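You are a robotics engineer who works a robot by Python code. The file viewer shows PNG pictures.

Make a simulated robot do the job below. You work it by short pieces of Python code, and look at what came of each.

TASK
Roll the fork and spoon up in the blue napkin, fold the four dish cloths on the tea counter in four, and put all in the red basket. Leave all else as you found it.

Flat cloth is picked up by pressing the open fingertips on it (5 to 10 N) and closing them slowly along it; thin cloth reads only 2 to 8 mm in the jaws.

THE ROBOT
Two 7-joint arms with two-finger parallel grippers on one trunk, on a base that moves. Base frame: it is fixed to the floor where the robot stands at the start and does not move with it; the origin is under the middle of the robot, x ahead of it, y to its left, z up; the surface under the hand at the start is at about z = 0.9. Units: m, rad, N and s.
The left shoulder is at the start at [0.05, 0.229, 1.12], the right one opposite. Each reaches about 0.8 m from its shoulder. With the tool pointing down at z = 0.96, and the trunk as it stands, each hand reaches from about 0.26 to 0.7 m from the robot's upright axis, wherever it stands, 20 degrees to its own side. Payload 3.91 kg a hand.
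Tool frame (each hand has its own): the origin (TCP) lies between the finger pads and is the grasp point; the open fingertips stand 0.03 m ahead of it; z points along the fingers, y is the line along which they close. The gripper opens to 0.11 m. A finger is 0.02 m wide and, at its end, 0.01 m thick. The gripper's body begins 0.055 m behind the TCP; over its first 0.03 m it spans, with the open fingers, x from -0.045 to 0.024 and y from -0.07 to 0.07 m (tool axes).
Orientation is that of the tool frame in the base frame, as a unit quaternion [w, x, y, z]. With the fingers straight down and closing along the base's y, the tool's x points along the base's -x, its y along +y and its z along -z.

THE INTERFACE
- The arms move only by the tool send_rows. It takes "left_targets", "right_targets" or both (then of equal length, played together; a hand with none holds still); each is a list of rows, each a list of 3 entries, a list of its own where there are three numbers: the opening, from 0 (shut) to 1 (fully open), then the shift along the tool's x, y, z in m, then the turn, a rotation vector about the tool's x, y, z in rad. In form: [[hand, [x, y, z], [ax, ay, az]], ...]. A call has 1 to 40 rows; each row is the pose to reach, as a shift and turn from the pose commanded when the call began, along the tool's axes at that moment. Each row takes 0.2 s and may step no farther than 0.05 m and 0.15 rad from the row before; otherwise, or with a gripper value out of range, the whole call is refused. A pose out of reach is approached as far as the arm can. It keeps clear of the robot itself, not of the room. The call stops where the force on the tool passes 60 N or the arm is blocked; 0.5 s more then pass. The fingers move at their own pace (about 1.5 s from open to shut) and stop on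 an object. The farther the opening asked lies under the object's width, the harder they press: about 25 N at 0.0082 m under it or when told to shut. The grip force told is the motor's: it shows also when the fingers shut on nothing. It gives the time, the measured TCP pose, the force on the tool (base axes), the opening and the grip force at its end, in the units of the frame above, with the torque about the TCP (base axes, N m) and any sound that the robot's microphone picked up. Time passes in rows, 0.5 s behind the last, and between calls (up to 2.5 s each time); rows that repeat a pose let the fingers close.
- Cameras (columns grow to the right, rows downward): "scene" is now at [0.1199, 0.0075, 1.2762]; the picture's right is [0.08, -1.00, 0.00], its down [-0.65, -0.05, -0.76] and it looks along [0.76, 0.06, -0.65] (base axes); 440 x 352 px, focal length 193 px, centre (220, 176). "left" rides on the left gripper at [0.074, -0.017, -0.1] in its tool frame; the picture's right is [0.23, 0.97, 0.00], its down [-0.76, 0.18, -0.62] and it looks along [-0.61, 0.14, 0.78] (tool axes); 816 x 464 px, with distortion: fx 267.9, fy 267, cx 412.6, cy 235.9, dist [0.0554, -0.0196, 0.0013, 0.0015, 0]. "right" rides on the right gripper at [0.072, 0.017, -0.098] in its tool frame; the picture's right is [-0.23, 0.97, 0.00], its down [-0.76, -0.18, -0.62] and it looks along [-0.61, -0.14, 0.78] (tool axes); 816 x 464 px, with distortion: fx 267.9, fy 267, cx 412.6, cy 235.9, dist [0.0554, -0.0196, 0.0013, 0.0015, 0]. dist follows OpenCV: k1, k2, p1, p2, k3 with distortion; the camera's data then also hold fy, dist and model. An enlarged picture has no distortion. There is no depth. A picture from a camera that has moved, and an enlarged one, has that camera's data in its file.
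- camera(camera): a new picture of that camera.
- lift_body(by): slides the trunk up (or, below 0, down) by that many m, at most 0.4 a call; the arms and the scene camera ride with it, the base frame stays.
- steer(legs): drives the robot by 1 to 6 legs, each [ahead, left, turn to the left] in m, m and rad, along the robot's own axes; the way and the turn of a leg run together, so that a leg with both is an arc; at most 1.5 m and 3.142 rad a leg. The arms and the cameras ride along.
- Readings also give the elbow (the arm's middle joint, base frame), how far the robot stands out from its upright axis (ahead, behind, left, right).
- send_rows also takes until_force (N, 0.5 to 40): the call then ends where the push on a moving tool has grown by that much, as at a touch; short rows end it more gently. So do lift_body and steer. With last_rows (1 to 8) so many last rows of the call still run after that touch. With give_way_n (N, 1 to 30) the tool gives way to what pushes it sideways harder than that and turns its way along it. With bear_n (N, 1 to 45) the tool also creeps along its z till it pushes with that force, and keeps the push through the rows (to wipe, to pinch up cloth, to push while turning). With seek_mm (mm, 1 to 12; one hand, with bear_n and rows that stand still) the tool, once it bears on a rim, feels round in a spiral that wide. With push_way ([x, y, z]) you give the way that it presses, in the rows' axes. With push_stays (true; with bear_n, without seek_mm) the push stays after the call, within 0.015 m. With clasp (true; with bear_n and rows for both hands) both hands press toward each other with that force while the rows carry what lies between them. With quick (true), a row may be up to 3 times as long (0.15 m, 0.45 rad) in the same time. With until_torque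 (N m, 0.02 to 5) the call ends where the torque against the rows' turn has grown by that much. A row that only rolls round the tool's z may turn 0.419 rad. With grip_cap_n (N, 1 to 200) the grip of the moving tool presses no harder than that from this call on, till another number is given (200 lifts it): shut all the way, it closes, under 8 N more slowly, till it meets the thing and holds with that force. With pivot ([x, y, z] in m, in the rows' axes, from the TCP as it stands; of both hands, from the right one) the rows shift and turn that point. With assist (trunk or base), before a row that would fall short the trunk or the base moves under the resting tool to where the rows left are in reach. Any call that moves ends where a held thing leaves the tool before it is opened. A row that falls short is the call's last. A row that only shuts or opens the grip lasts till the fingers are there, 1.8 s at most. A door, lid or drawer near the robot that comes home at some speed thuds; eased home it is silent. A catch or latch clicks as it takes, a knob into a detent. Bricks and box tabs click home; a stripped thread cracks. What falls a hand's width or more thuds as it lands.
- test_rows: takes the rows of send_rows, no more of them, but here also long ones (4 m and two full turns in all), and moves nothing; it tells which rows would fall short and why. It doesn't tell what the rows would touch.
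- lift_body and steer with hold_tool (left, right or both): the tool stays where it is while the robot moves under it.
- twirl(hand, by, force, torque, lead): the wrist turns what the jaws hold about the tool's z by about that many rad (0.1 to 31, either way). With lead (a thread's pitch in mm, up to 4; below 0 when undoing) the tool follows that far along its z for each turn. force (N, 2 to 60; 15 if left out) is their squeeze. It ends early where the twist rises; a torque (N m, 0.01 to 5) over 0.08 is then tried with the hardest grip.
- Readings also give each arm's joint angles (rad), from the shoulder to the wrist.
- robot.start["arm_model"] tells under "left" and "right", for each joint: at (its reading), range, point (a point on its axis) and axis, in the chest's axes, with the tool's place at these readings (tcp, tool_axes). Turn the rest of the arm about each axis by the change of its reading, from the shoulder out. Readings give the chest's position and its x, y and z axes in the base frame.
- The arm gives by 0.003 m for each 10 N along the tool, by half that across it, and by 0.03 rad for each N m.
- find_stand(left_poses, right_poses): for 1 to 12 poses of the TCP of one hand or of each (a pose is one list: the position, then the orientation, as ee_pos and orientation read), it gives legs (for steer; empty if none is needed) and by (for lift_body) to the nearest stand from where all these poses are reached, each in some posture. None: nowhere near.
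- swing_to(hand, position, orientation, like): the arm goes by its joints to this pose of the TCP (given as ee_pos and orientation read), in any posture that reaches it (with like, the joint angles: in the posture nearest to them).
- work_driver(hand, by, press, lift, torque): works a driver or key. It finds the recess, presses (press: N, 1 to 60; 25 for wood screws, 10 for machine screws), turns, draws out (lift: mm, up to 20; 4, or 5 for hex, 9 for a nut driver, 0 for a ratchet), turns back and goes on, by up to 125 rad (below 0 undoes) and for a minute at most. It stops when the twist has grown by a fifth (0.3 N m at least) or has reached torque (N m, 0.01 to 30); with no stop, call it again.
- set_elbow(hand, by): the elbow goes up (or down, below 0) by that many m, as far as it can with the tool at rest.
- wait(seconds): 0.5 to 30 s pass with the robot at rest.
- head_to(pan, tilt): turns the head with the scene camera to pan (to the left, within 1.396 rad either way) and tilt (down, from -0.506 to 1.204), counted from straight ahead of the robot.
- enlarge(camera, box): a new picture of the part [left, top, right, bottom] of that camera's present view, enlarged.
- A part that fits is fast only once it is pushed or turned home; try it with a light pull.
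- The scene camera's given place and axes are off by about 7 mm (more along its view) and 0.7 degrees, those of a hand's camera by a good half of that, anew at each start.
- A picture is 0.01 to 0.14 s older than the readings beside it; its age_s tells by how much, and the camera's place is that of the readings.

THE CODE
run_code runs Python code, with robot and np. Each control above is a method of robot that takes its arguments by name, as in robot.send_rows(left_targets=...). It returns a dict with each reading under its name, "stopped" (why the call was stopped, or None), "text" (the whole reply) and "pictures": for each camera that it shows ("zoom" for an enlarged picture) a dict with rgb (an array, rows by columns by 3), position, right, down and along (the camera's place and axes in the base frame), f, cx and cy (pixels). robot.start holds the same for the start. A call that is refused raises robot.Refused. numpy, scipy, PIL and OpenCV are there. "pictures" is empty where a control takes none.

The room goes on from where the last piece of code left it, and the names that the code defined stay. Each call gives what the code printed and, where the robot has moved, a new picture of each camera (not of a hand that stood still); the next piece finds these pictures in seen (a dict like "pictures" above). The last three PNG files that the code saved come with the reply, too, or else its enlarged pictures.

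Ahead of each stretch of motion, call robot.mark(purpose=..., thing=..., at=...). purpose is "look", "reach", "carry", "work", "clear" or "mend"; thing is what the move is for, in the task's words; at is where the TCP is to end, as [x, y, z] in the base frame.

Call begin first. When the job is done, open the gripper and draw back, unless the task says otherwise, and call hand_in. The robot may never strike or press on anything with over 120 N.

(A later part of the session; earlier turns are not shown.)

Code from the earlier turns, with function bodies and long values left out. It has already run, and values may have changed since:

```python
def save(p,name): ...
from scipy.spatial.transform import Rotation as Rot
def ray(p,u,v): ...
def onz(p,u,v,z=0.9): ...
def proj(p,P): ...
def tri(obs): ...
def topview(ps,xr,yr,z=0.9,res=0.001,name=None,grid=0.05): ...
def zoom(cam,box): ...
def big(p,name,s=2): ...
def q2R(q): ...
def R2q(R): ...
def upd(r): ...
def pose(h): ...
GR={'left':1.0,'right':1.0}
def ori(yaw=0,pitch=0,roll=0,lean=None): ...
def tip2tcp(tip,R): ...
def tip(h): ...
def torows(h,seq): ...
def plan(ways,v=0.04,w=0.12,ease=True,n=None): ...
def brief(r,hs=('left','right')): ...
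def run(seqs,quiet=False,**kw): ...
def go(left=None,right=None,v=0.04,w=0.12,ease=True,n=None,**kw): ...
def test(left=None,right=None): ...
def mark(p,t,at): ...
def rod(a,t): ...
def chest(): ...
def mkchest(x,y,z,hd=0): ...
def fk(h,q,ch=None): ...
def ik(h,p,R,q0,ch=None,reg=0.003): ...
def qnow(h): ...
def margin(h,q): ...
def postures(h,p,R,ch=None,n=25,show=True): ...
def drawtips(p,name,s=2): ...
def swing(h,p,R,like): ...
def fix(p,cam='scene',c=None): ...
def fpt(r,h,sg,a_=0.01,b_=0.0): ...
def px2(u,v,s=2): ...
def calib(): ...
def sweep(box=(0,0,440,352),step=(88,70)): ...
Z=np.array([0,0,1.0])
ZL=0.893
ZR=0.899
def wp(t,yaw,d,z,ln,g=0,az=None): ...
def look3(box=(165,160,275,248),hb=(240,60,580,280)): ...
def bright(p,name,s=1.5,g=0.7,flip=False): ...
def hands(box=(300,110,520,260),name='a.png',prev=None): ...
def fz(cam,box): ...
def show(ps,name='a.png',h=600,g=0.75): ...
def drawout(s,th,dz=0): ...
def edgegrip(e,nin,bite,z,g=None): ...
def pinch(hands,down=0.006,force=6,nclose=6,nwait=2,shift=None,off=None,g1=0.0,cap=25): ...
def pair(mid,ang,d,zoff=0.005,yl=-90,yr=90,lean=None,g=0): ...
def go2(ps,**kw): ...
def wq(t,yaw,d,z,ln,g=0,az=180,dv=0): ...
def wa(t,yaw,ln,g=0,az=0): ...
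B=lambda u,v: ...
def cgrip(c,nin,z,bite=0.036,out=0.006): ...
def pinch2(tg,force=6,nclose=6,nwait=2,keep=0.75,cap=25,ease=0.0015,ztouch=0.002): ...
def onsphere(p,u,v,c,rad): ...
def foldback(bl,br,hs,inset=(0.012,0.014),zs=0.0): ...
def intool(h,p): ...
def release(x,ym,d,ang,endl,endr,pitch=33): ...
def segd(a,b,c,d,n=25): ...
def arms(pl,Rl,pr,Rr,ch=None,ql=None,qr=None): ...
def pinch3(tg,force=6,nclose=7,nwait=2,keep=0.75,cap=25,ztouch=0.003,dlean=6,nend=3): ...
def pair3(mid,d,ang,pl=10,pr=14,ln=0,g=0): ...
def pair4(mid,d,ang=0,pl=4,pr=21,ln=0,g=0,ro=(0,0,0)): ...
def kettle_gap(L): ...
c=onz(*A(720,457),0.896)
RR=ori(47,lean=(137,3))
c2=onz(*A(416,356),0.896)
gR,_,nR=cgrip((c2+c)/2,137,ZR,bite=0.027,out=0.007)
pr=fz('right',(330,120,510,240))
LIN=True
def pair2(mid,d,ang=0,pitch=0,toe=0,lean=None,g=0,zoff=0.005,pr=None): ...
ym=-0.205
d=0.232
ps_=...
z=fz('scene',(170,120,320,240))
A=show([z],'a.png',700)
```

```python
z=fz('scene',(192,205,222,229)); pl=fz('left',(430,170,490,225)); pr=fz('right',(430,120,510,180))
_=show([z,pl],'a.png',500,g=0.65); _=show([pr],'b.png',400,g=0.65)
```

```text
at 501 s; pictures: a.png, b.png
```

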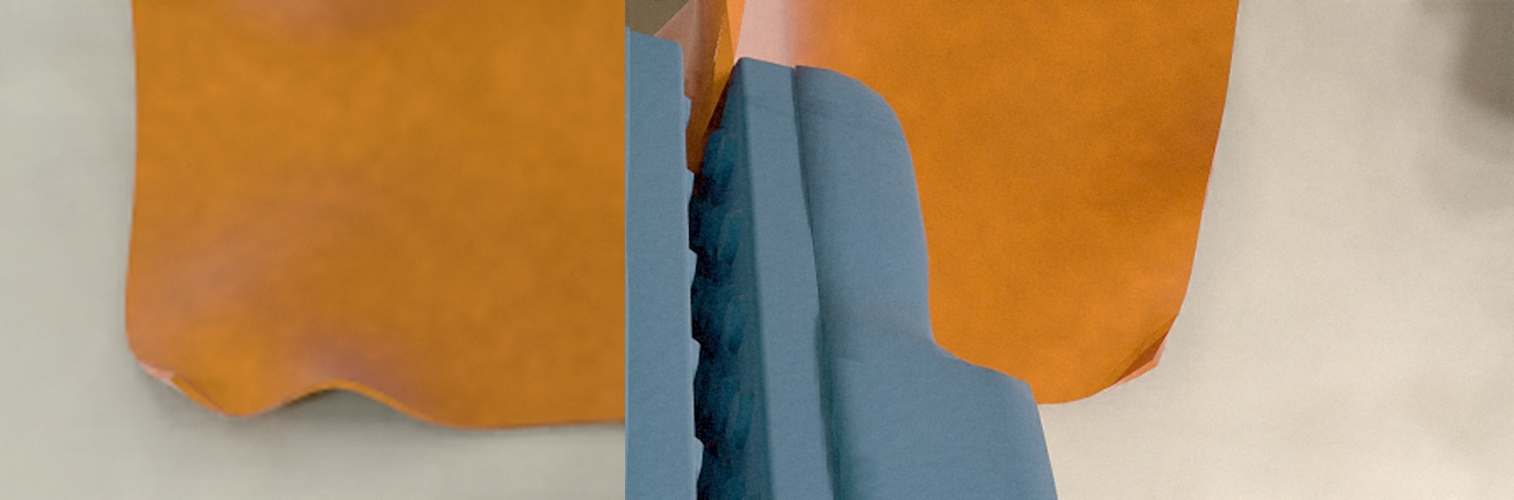

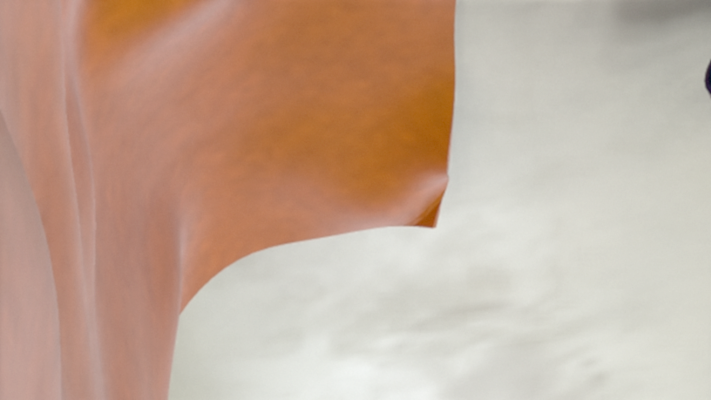

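```python
ps_=[pair2((0.70,ym,1.03),d,pitch=34,lean=(0,7)),pair2((0.745,ym,0.984),d,pitch=34,lean=(0,10)),pair2((0.748,ym,0.966),d,pitch=34,lean=(0,14)),
     pair2((0.695,ym,0.964),d,pitch=33,lean=(0,21)),pair2((0.64,ym,0.953),d,pitch=33,lean=(0,27))]
test([p[0] for p in ps_],[p[1] for p in ps_])
r=go2(ps_,v=0.022)
z=fz('scene',(180,165,300,251))
A=show([z],'a.png',800); _=hands(name='b.png',box=(250,20,590,270))
```

```text
every row is in reach
t=503.6 stopped=None
 left tcp [ 0.6286 -0.0728  0.9753] tip [ 0.64   -0.0893  0.953 ] F [0.0, -2.7, 0.2] w 0.0018 gf 25.4 elbow [0.4411, 0.2847, 1.2299] q [ 1.43  0.82 -1.92  1.96  0.96 -0.51  2.88]
 right tcp [ 0.6282 -0.3371  0.9815] tip [ 0.6397 -0.3207  0.9591] F [-1.2, 3.6, 0.5] w 0.0019 gf 25.1 elbow [0.348, -0.6529, 1.1729] q [ 0.89  1.09 -1.25  1.97  1.29 -0.7  -0.91]
  | left joints allow a turn about the tool's z of: [6.283, -1.222] right joints allow a turn about the tool's z of: [4.014, -2.094] stops so far: 2
at 504 s; pictures: scene, right, left, a.png, b.png
```

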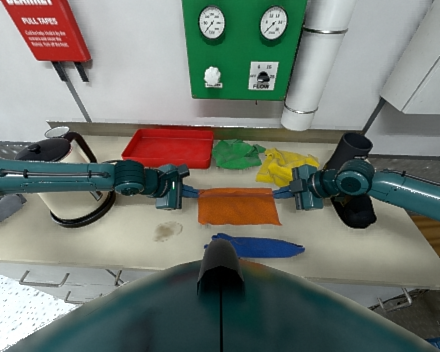

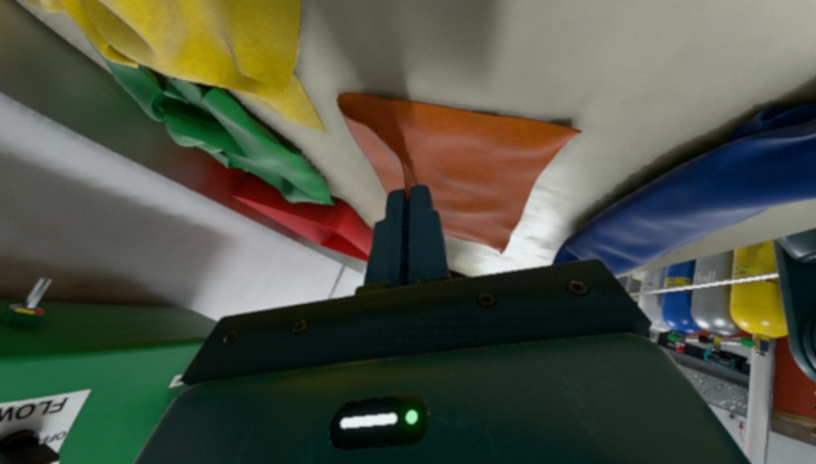

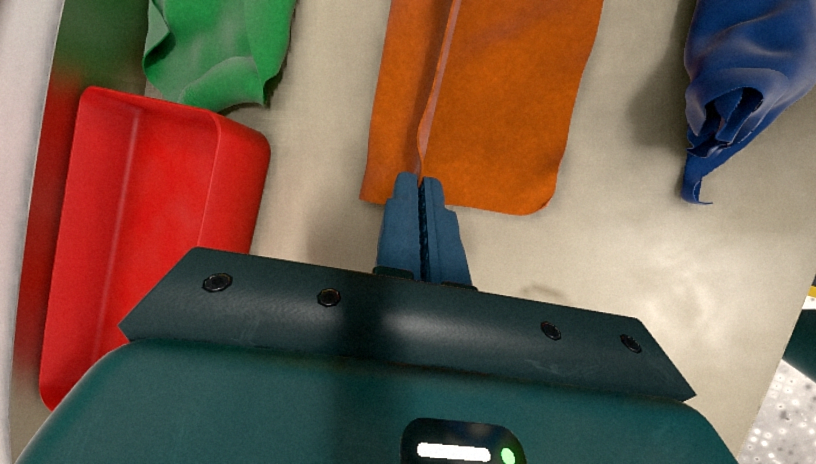

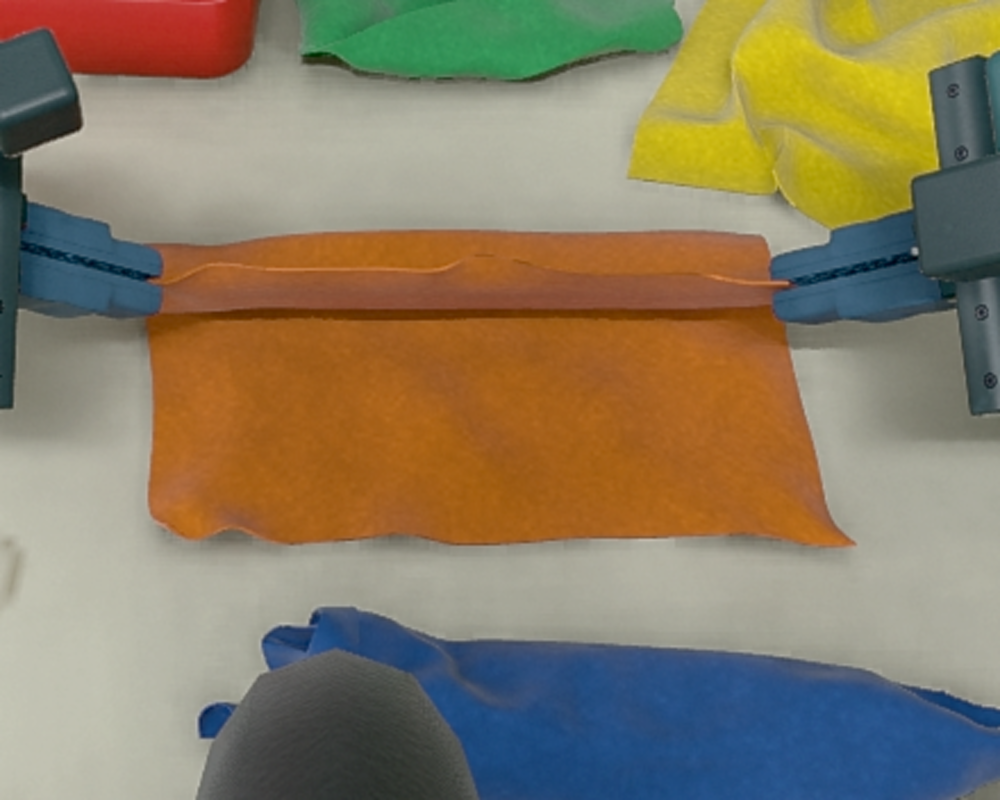

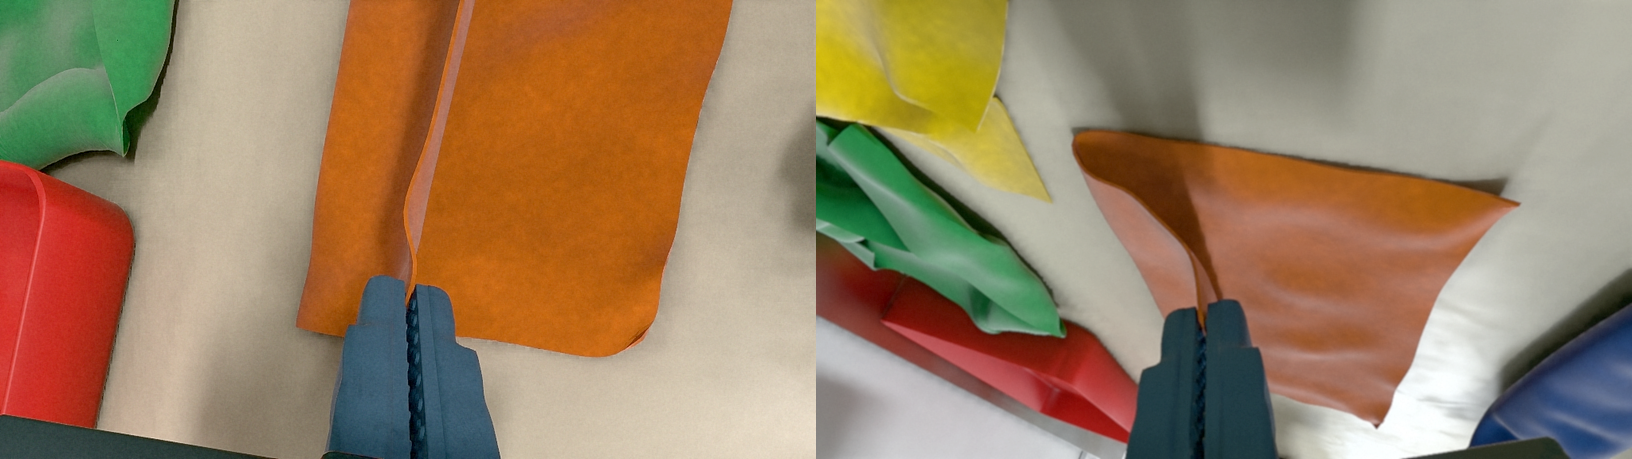

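```python
for uv,z_ in [((150,512),.896),((290,544),.895),((480,544),.895),((700,535),.895),((856,545),.9),((150,244),.9),((400,231),.9),((765,236),.9),((152,400),.895),((805,420),.895)]:
    print(uv,onz(*A(*uv),z_).round(4))
```

```text
(150, 512) [ 0.5827 -0.0921  0.896 ]
(290, 544) [ 0.5705 -0.1432  0.895 ]
(480, 544) [ 0.5706 -0.2114  0.895 ]
(700, 535) [ 0.5744 -0.291   0.895 ]
(856, 545) [ 0.5677 -0.3446  0.9   ]
(150, 244) [ 0.7051 -0.0828  0.9   ]
(400, 231) [ 0.7124 -0.1865  0.9   ]
(765, 236) [ 0.7102 -0.3385  0.9   ]
(152, 400) [ 0.6317 -0.089   0.895 ]
(805, 420) [ 0.6233 -0.3388  0.895 ]
at 504 s; pictures: none, as the robot has not moved
```

```python
ym=-0.208
ps_=[pair2((0.603,ym,0.932),d,pitch=33,lean=(0,30)),pair2((0.588,ym,0.911),d,pitch=33,lean=(0,31))]
test([p[0] for p in ps_],[p[1] for p in ps_])
r=go2(ps_,v=0.016)
z=fz('scene',(180,165,300,251))
A=show([z],'a.png',800); _=hands(name='b.png',box=(250,60,590,270))
```

```text
every row is in reach
t=505.3 stopped=None
 left tcp [ 0.5745 -0.0749  0.9329] tip [ 0.5874 -0.0913  0.9114] F [0.2, -3.4, 0.1] w 0.0018 gf 25.0 elbow [0.3862, 0.3001, 1.1419] q [ 0.92  0.89 -1.54  2.09  0.57 -0.66  2.88]
 right tcp [ 0.5759 -0.3405  0.937 ] tip [ 0.5888 -0.3241  0.9154] F [-1.3, 4.4, 1.1] w 0.0019 gf 24.9 elbow [0.313, -0.6649, 1.1681] q [ 0.71  1.17 -1.29  2.09  0.97 -0.52 -0.75]
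  | left joints allow a turn about the tool's z of: [6.283, -1.396] right joints allow a turn about the tool's z of: [4.712, -3.665] stops so far: 2
at 505 s; pictures: scene, right, left, a.png, b.png
```

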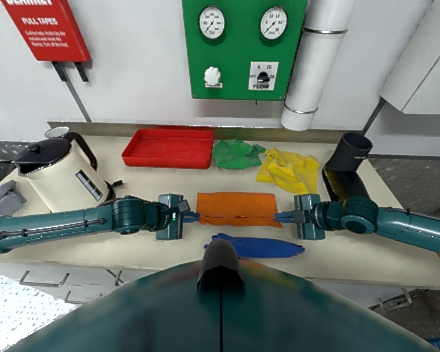

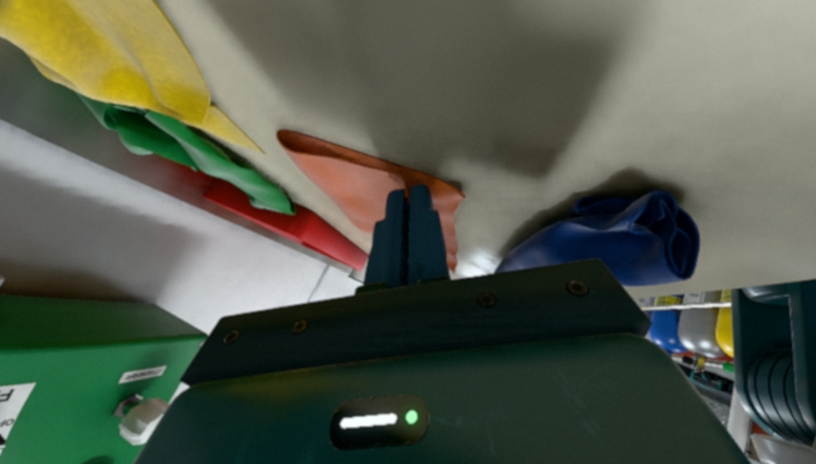

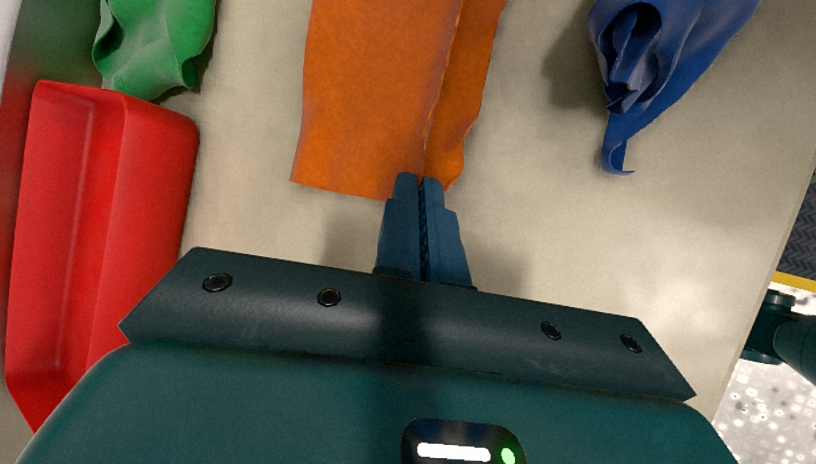

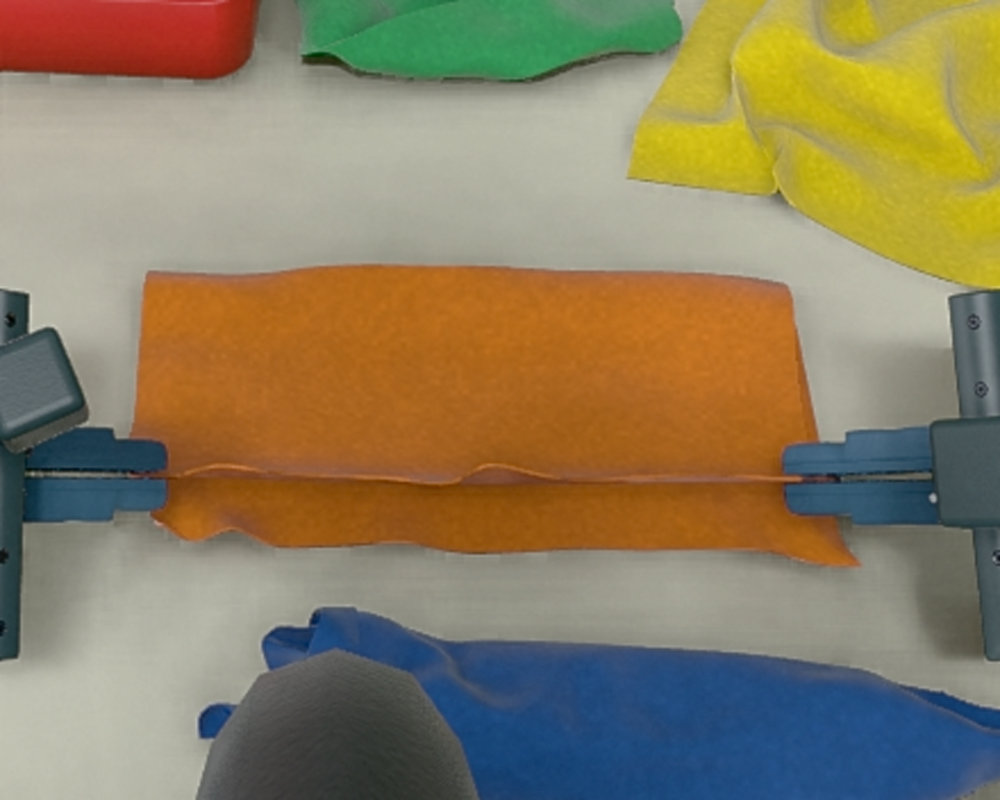

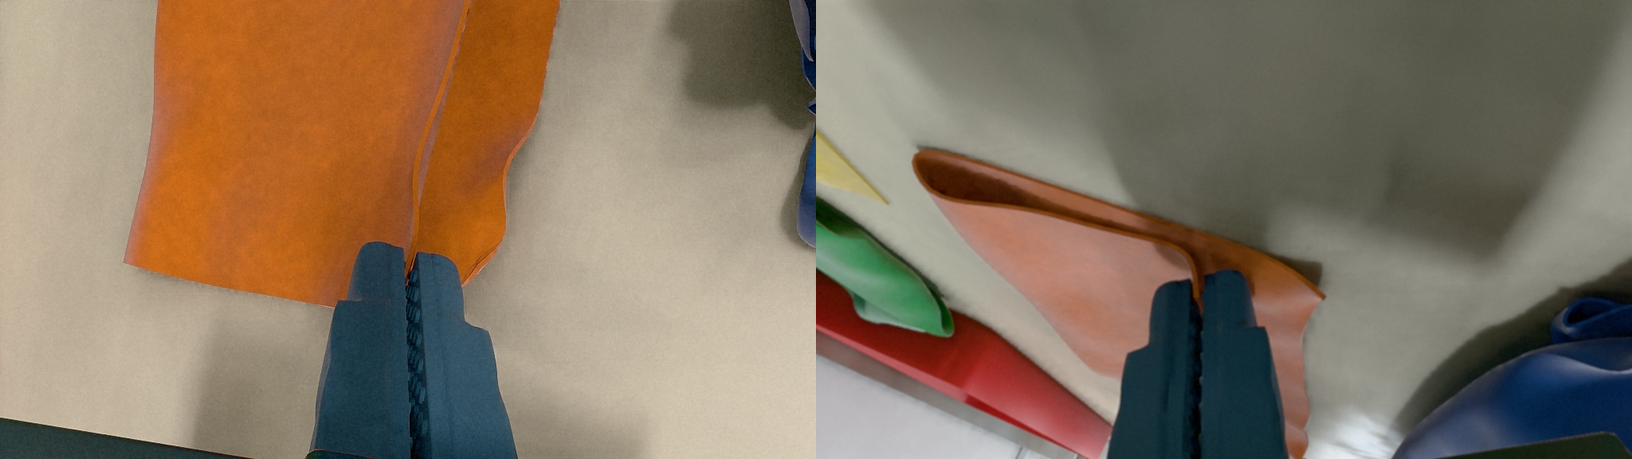

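```python
mark('clear','orange dish cloth',[0.58,-0.2,1.02])
Rl=ori(55,-10,lean=(0,8)); Rr=ori(125,12,lean=(0,8))
r=release(0.588,ym,0.232,0,[(tip2tcp([0.55,-0.09,1.0],Rl),Rl,0.36)],[(tip2tcp([0.62,-0.39,1.0],Rr),Rr,0.36)])
ps=sweep((185,175,305,240),step=(60,48))
_=topview(ps,(0.53,0.75),(-0.38,-0.05),z=0.897,res=0.00025,name='top.png',grid=0.02)
```

```text
t=508.4 stopped=None
 left tcp [ 0.5491 -0.0857  1.0305] tip [ 0.5504 -0.0898  1.0008] F [-0.2, 0.0, 0.0] w 0.0398 gf 0.1 elbow [0.471, 0.2301, 1.181] q [ 1.22  0.6  -1.35  2.05  1.3  -1.57  2.35]
 right tcp [ 0.6184 -0.3959  1.0301] tip [ 0.619  -0.3908  1.0005] F [-0.7, 0.8, 0.4] w 0.0399 gf 0.0 elbow [0.3961, -0.6329, 1.202] q [ 1.17  0.98 -1.23  1.84  1.46 -1.5  -1.37]
  | left joints allow a turn about the tool's z of: [5.411, -0.873] right joints allow a turn about the tool's z of: [4.363, -1.571] stops so far: 2
at 508 s; pictures: scene, right, left, top.png
```

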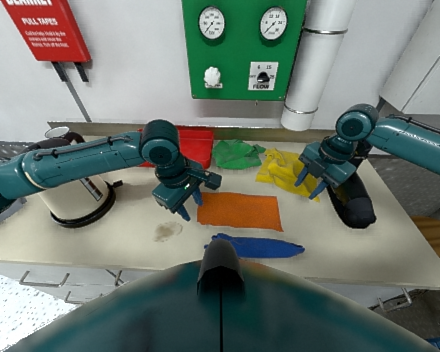

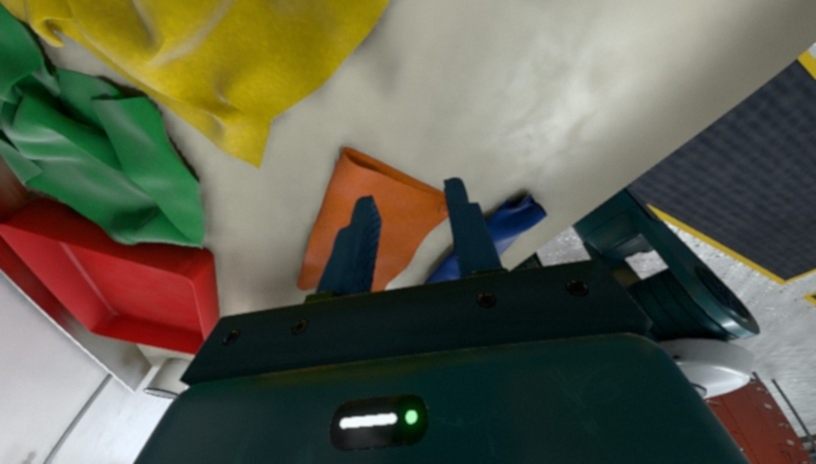

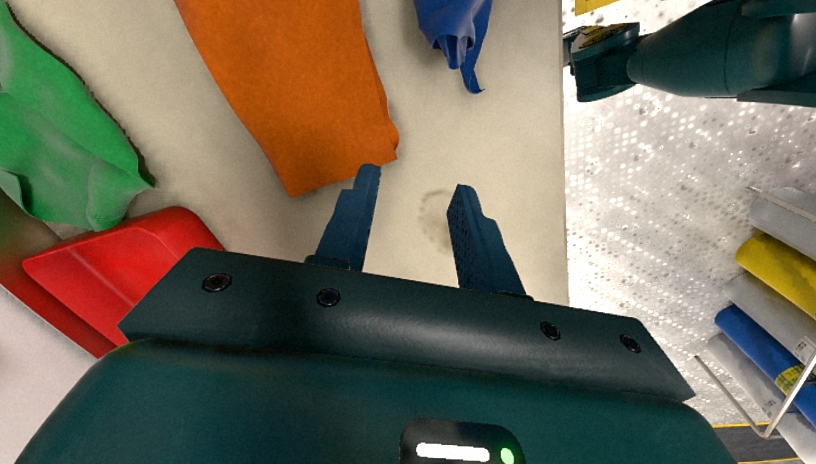

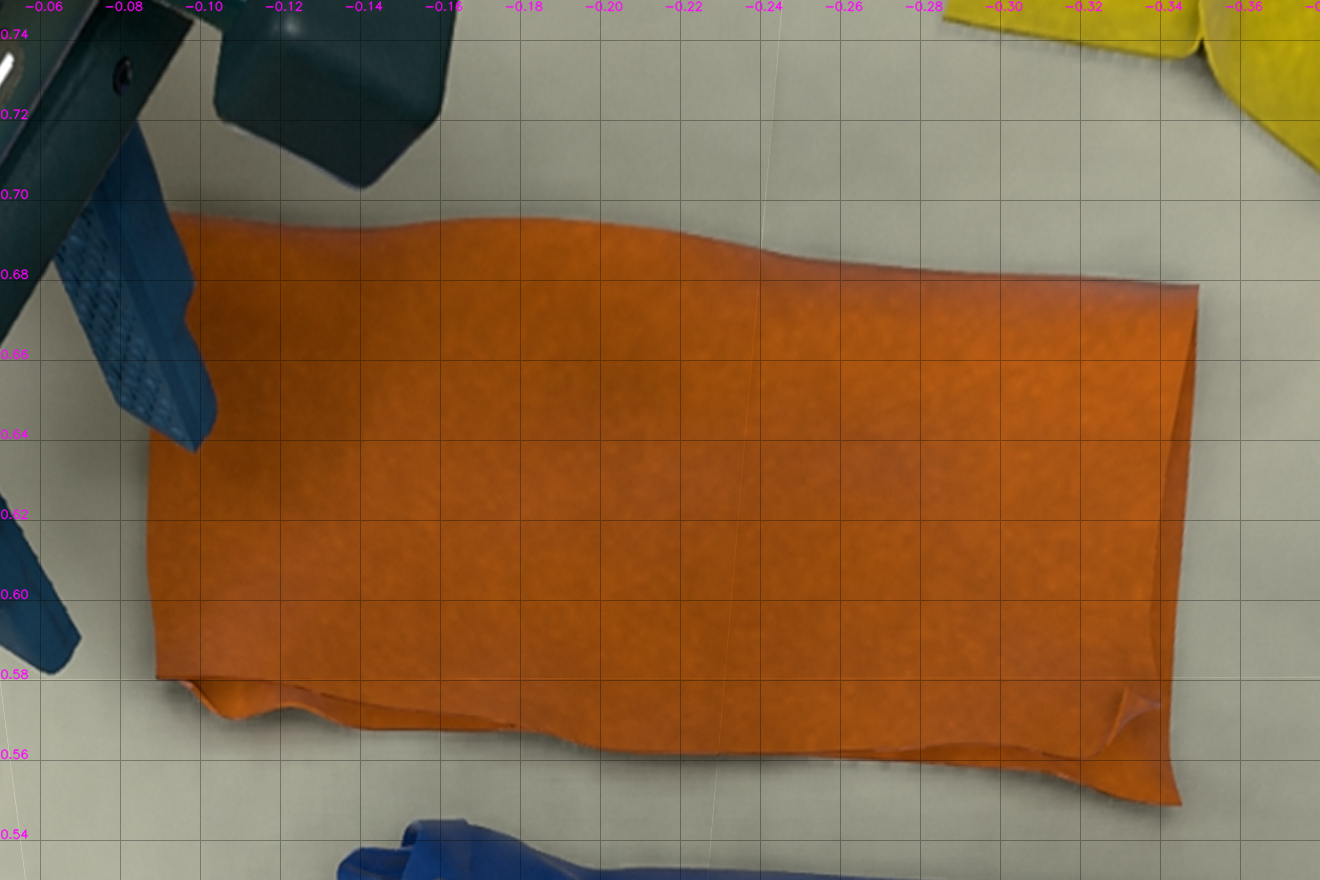

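```python
LIN=False
gL,g,nL=edgegrip((0.570,-0.343),87,0.031,ZL); RL=ori(-3,3,lean=(87,6))
RR=ori(177,8,lean=(87,14)); hR=np.array([0.678,-0.345,0.945])
mark('reach','orange dish cloth, loose corners at the right end',tip2tcp(gL,RL))
Rl=ori(15,3,lean=(87,3)); Rr=ori(160,10,lean=(60,12))
wl=[(tip2tcp([0.56,-0.26,0.965],Rl),Rl,g),(tip2tcp(gL+0.024*Z,RL),RL,g)]
wr=[(tip2tcp([0.665,-0.375,0.97],Rr),Rr,0.36),(tip2tcp(hR,RR),RR,0.36)]
test(wl,wr)
ql=qr=None
for a,b in zip(wl,wr):
    ql,qr,L,Rt,e=arms(a[0],a[1],b[0],b[1],None,ql,qr); print('gap %.3f'%segd(L[3],L[5],Rt[3],Rt[5]),L[3].round(2),Rt[3].round(2),round(e,4))
r=go(left=wl,right=wr,v=0.04,w=0.14)
pl=fz('left',(320,110,520,245)); pr=fz('right',(310,110,510,245))
A=show([pl,pr],'a.png',500,g=0.62)
```

```text
every row is in reach
gap 0.200 [0.52 0.02 1.19] [ 0.43 -0.6   1.19] 0.0
gap 0.124 [ 0.48 -0.06  1.17] [ 0.45 -0.56  1.17] 0.0019
t=510.8 stopped=None
 left tcp [ 0.5687 -0.3348  0.9465] tip [ 0.5705 -0.3318  0.9167] F [-0.2, -0.2, 0.0] w 0.0398 gf 0.0 elbow [0.4831, -0.066, 1.179] q [ 1.24 -0.39 -1.65  0.96  1.22 -1.53  1.34]
 right tcp [ 0.6822 -0.3526  0.9738] tip [ 0.6785 -0.3452  0.945 ] F [-1.0, 0.1, 0.1] w 0.0399 gf 0.1 elbow [0.455, -0.5651, 1.1739] q [ 1.16  0.67 -1.28  1.36  1.53 -1.48 -2.47]
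  | left joints allow a turn about the tool's z of: [4.363, -1.745] right joints allow a turn about the tool's z of: [5.411, -0.524] stops so far: 2
at 511 s; pictures: scene, right, left, a.png
```

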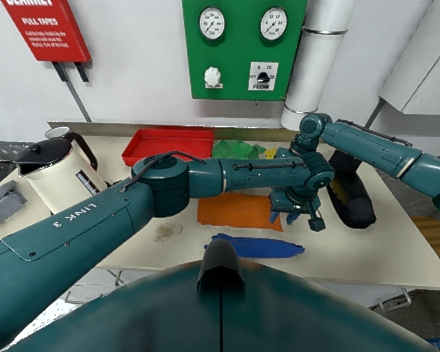

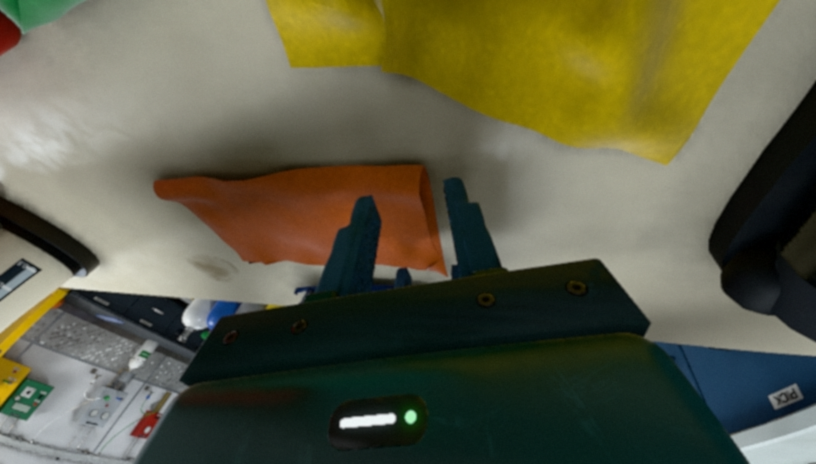

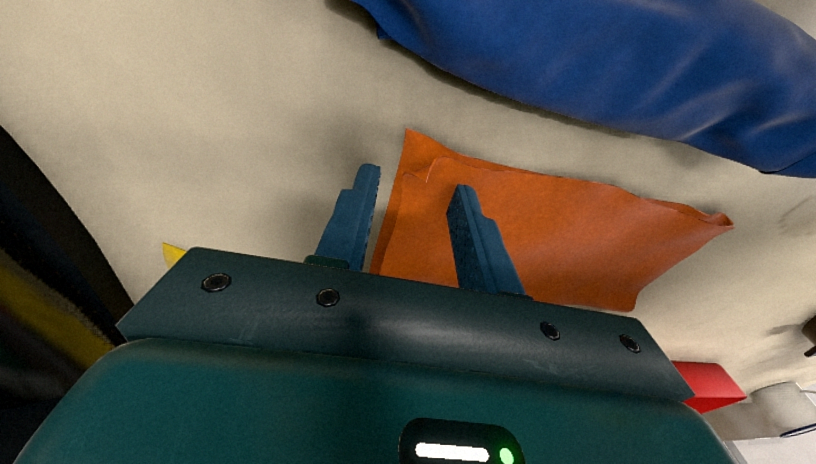

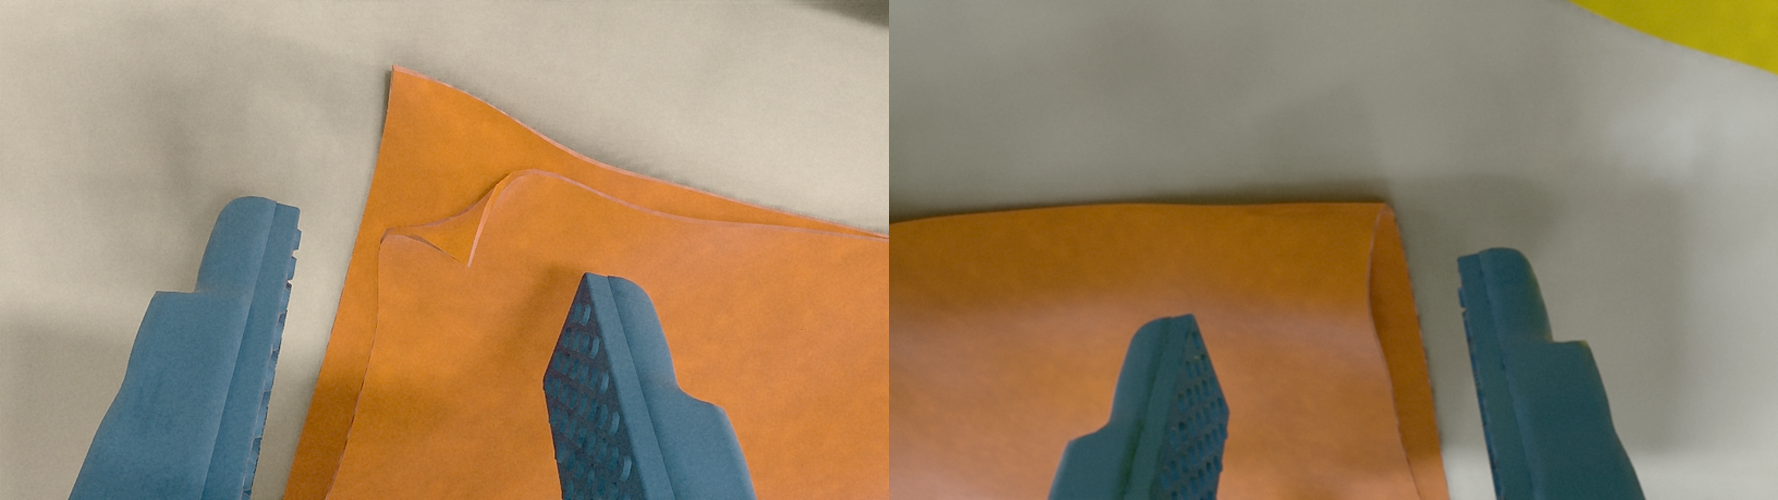

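```python
for uv,z_ in [((393,66),.897),((352,262),.895),((382,238),.898),((370,350),.897),((530,172),.898)]: print(uv,onz(*A(*uv),z_).round(4))
print('spine',onz(*A(1385,205),0.9).round(4),onz(*A(1425,350),0.895).round(4))
gL=gL+[0.005,0,0]
run(plan({'left':[(tip2tcp(gL+0.012*Z,RL),RL,g)]},v=0.02,ease=False),quiet=True)
r=pinch3({'left':(gL,RL,nL)},nclose=7,keep=0.8,dlean=6,ztouch=0.002)
pl=fz('left',(320,110,520,245)); pr=fz('right',(310,110,510,245))
A=show([pl,pr],'a.png',500,g=0.62)
```

```text
(393, 66) [ 0.5434 -0.3397  0.897 ]
(352, 262) [ 0.5777 -0.341   0.895 ]
(382, 238) [ 0.5708 -0.3371  0.898 ]
(370, 350) [ 0.594  -0.3356  0.897 ]
(530, 172) [ 0.5563 -0.3159  0.898 ]
spine [ 0.6731 -0.3437  0.9   ] [ 0.6343 -0.3416  0.895 ]
t=512.9 stopped=None
 left tcp [ 0.5735 -0.3336  0.929 ] tip [ 0.5752 -0.3304  0.8992] F [-0.1, -4.6, 4.4] w 0.0286 gf 1.4 elbow [0.4769, -0.0702, 1.1712] q [ 1.21 -0.41 -1.66  0.89  1.2  -1.5   1.29]
  | left hand out of reach, approached as far as the arm can: row 6 (row 6: joint 2 at its end (1 is at the shoulder); short by 0.001 m and 0.017 rad) left joints allow a turn about the tool's z of: [4.189, -1.745] stops so far: 2
at 513 s; pictures: scene, left, a.png
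```

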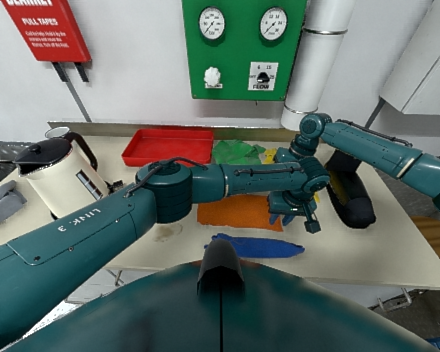

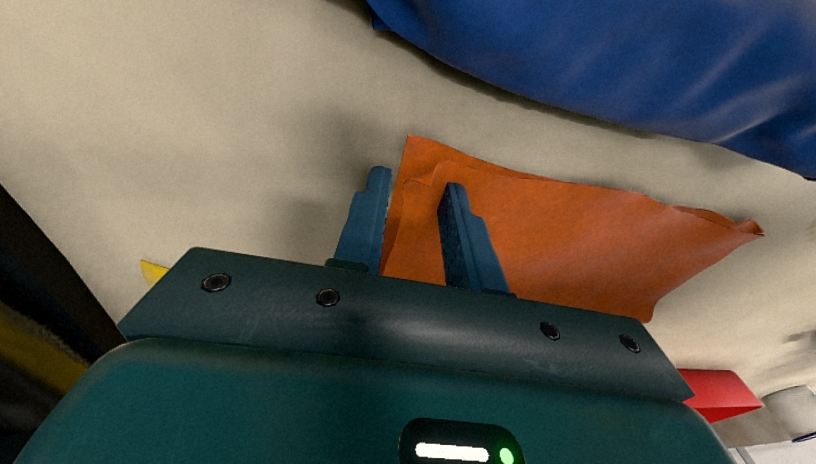

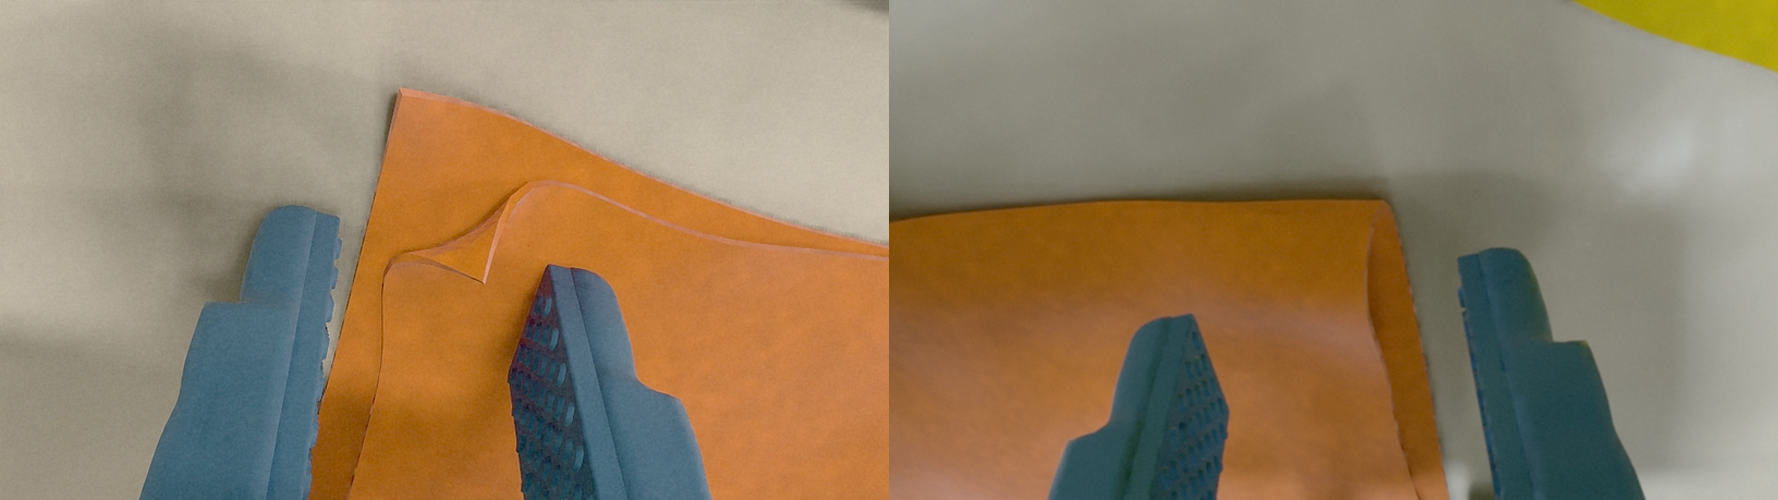

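```python
GR['left']=0.0286/0.11
P,R=pose('left'); t=tip('left'); n=nL; ax=np.array([n[1],-n[0],0]); s=[]
for k in range(1,6):
    Rk=Rot.from_rotvec(ax*np.radians(1.5)*k/5)*R; s.append((tip2tcp(t+n*0.0135*k/5-0.001*Z,Rk),Rk,GR['left']*(1-k/5)))
s+=[s[-1]]*3
test([s[0],s[-1]],None)
r=run({'left':s},bear_n=6,grip_cap_n=25)
pl=fz('left',(320,110,520,245)); pr=fz('right',(310,110,510,245))
A=show([pl,pr],'a.png',500,g=0.62)
```

```text
every row is in reach
t=514.7 stopped=None
 left tcp [ 0.5746 -0.3195  0.9289] tip [ 0.5765 -0.3154  0.8992] F [0.1, -1.5, 6.7] w 0.0072 gf 8.2 elbow [0.482, -0.061, 1.171] q [ 1.22 -0.38 -1.67  0.94  1.19 -1.53  1.31]
  | left joints allow a turn about the tool's z of: [4.363, -1.745] stops so far: 2
at 515 s; pictures: scene, left, a.png
```

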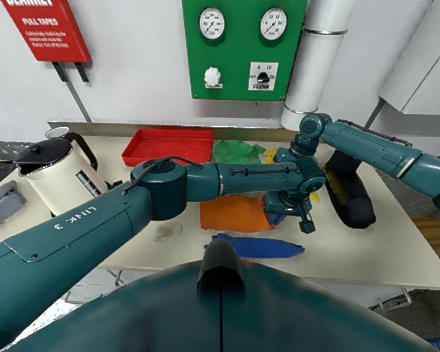

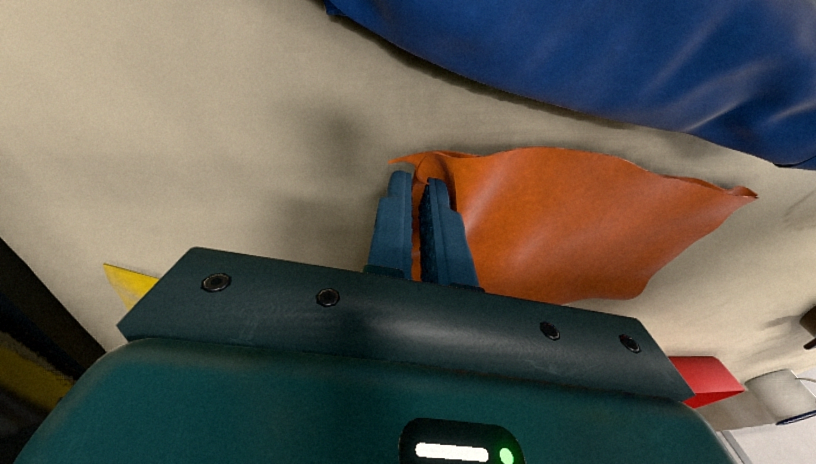

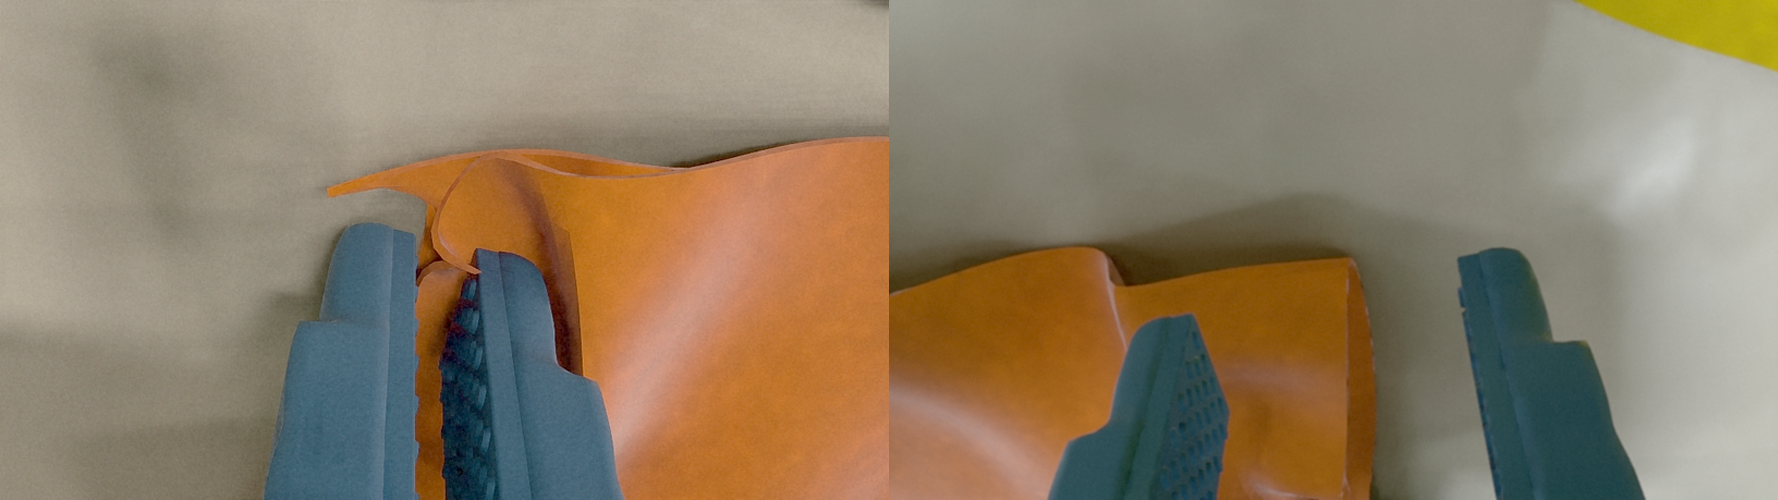

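```python
P,R=pose('left'); t=tip('left')
r=run({'left':[(P+0.0005*Z,R,0)]*3}); 
RL=ori(-3,10,lean=(87,5))
r=go(left=[(tip2tcp(t+[-0.002,-0.012,0.014],RL),RL,0)],v=0.008,w=0.06)
pl=fz('left',(320,110,520,245)); pr=fz('right',(310,130,510,290))
A=show([pl,pr],'a.png',500,g=0.62)
```

```text
t=515.4 stopped=None
 left tcp [ 0.5745 -0.3194  0.9291] tip [ 0.5764 -0.3153  0.8994] F [-0.1, -1.2, 4.9] w 0.0070 gf 7.4 elbow [0.482, -0.061, 1.171] q [ 1.22 -0.38 -1.67  0.95  1.19 -1.53  1.31]
  | left joints allow a turn about the tool's z of: [4.363, -1.745] stops so far: 2
t=516.7 stopped=None
 left tcp [ 0.5696 -0.3292  0.9412] tip [ 0.5749 -0.3266  0.9118] F [-0.1, -0.1, 0.3] w 0.0019 gf 24.6 elbow [0.487, -0.0529, 1.1748] q [ 1.24 -0.35 -1.68  1.08  1.11 -1.5   1.44]
  | left joints allow a turn about the tool's z of: [4.363, -1.745] stops so far: 2
at 517 s; pictures: scene, left, a.png
```

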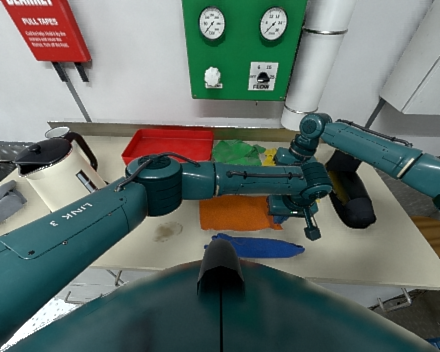

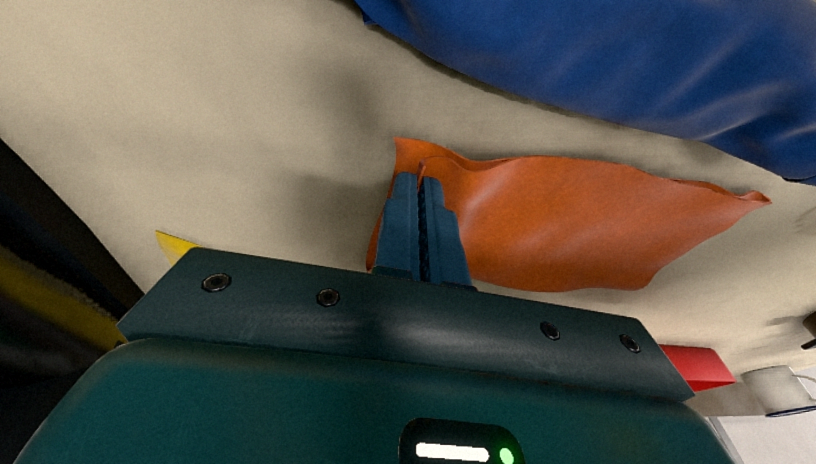

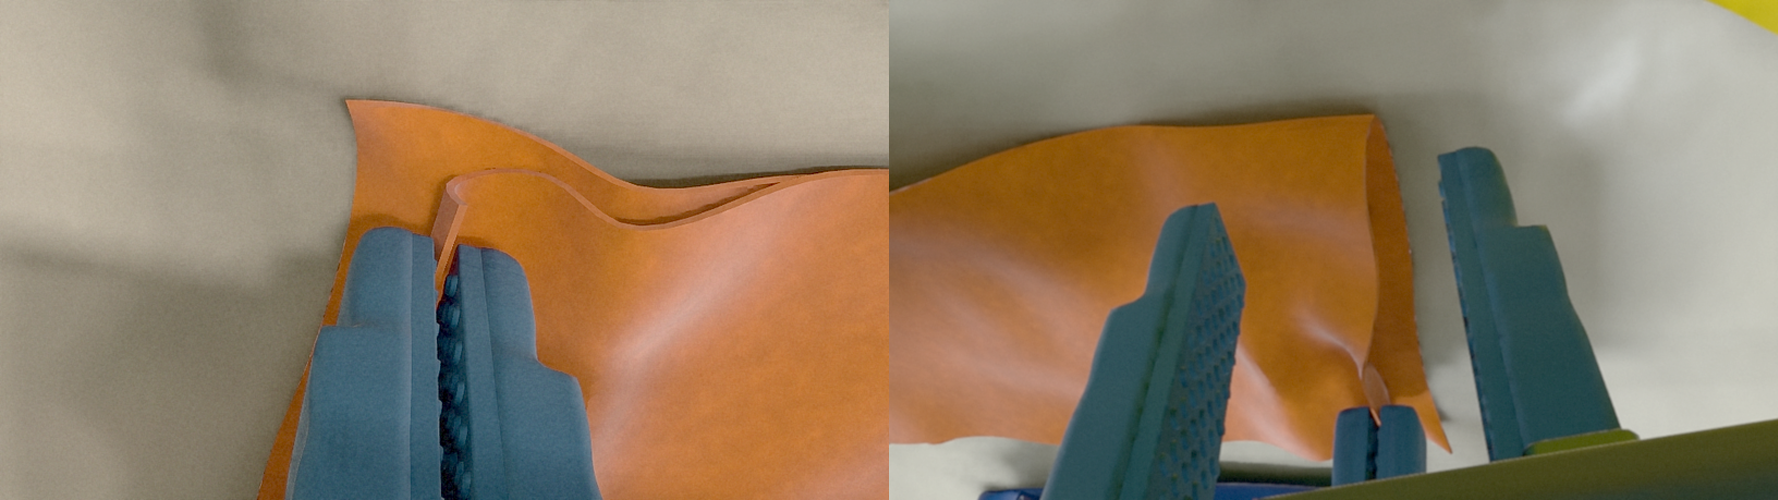

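```python
cb=tri([A(347,100),A(1451,453)]); print(cb, onz(*A(347,100),0.895))
mark('mend','orange dish cloth, loose corners',[0.555,-0.335,0.94])
t=tip('left'); RL=ori(-20,6,lean=(60,10)); RL2=ori(-42,0,lean=(48,4))
a=np.array([0.567,-0.327,0.906])
seq=plan({'left':[(tip2tcp(a,RL),RL,0)]},v=0.008,w=0.1)['left']
seq+=[(tip2tcp(a,RL),RL,0.13)]*2+[(tip2tcp(a+np.array([-0.006,-0.006,0])*k,RL),RL,0.16) for k in (1,2)]
r=run({'left':seq},quiet=True)
r=go(left=[(tip2tcp([0.554,-0.335,0.922],RL2),RL2,0.36)],v=0.01,w=0.12)
pl=fz('left',(320,110,520,245)); pr=fz('right',(380,220,480,290))
A=show([pl,pr],'a.png',500,g=0.62)
```

```text
(array([ 0.5498596 , -0.33927682,  0.90278571]), [np.float64(0.00265710748164547), np.float64(0.0026571074816455643)]) [ 0.55360554 -0.34128089  0.895     ]
t=520.8 stopped=None
 left tcp [ 0.5527 -0.3367  0.9523] tip [ 0.5541 -0.335   0.9224] F [0.2, -0.2, 0.1] w 0.0400 gf 0.1 elbow [0.4901, -0.054, 1.1841] q [ 1.27 -0.35 -1.67  1.08  1.27 -1.5   0.72]
  | left joints allow a turn about the tool's z of: [3.665, -2.269] stops so far: 2
at 521 s; pictures: scene, left, a.png
```

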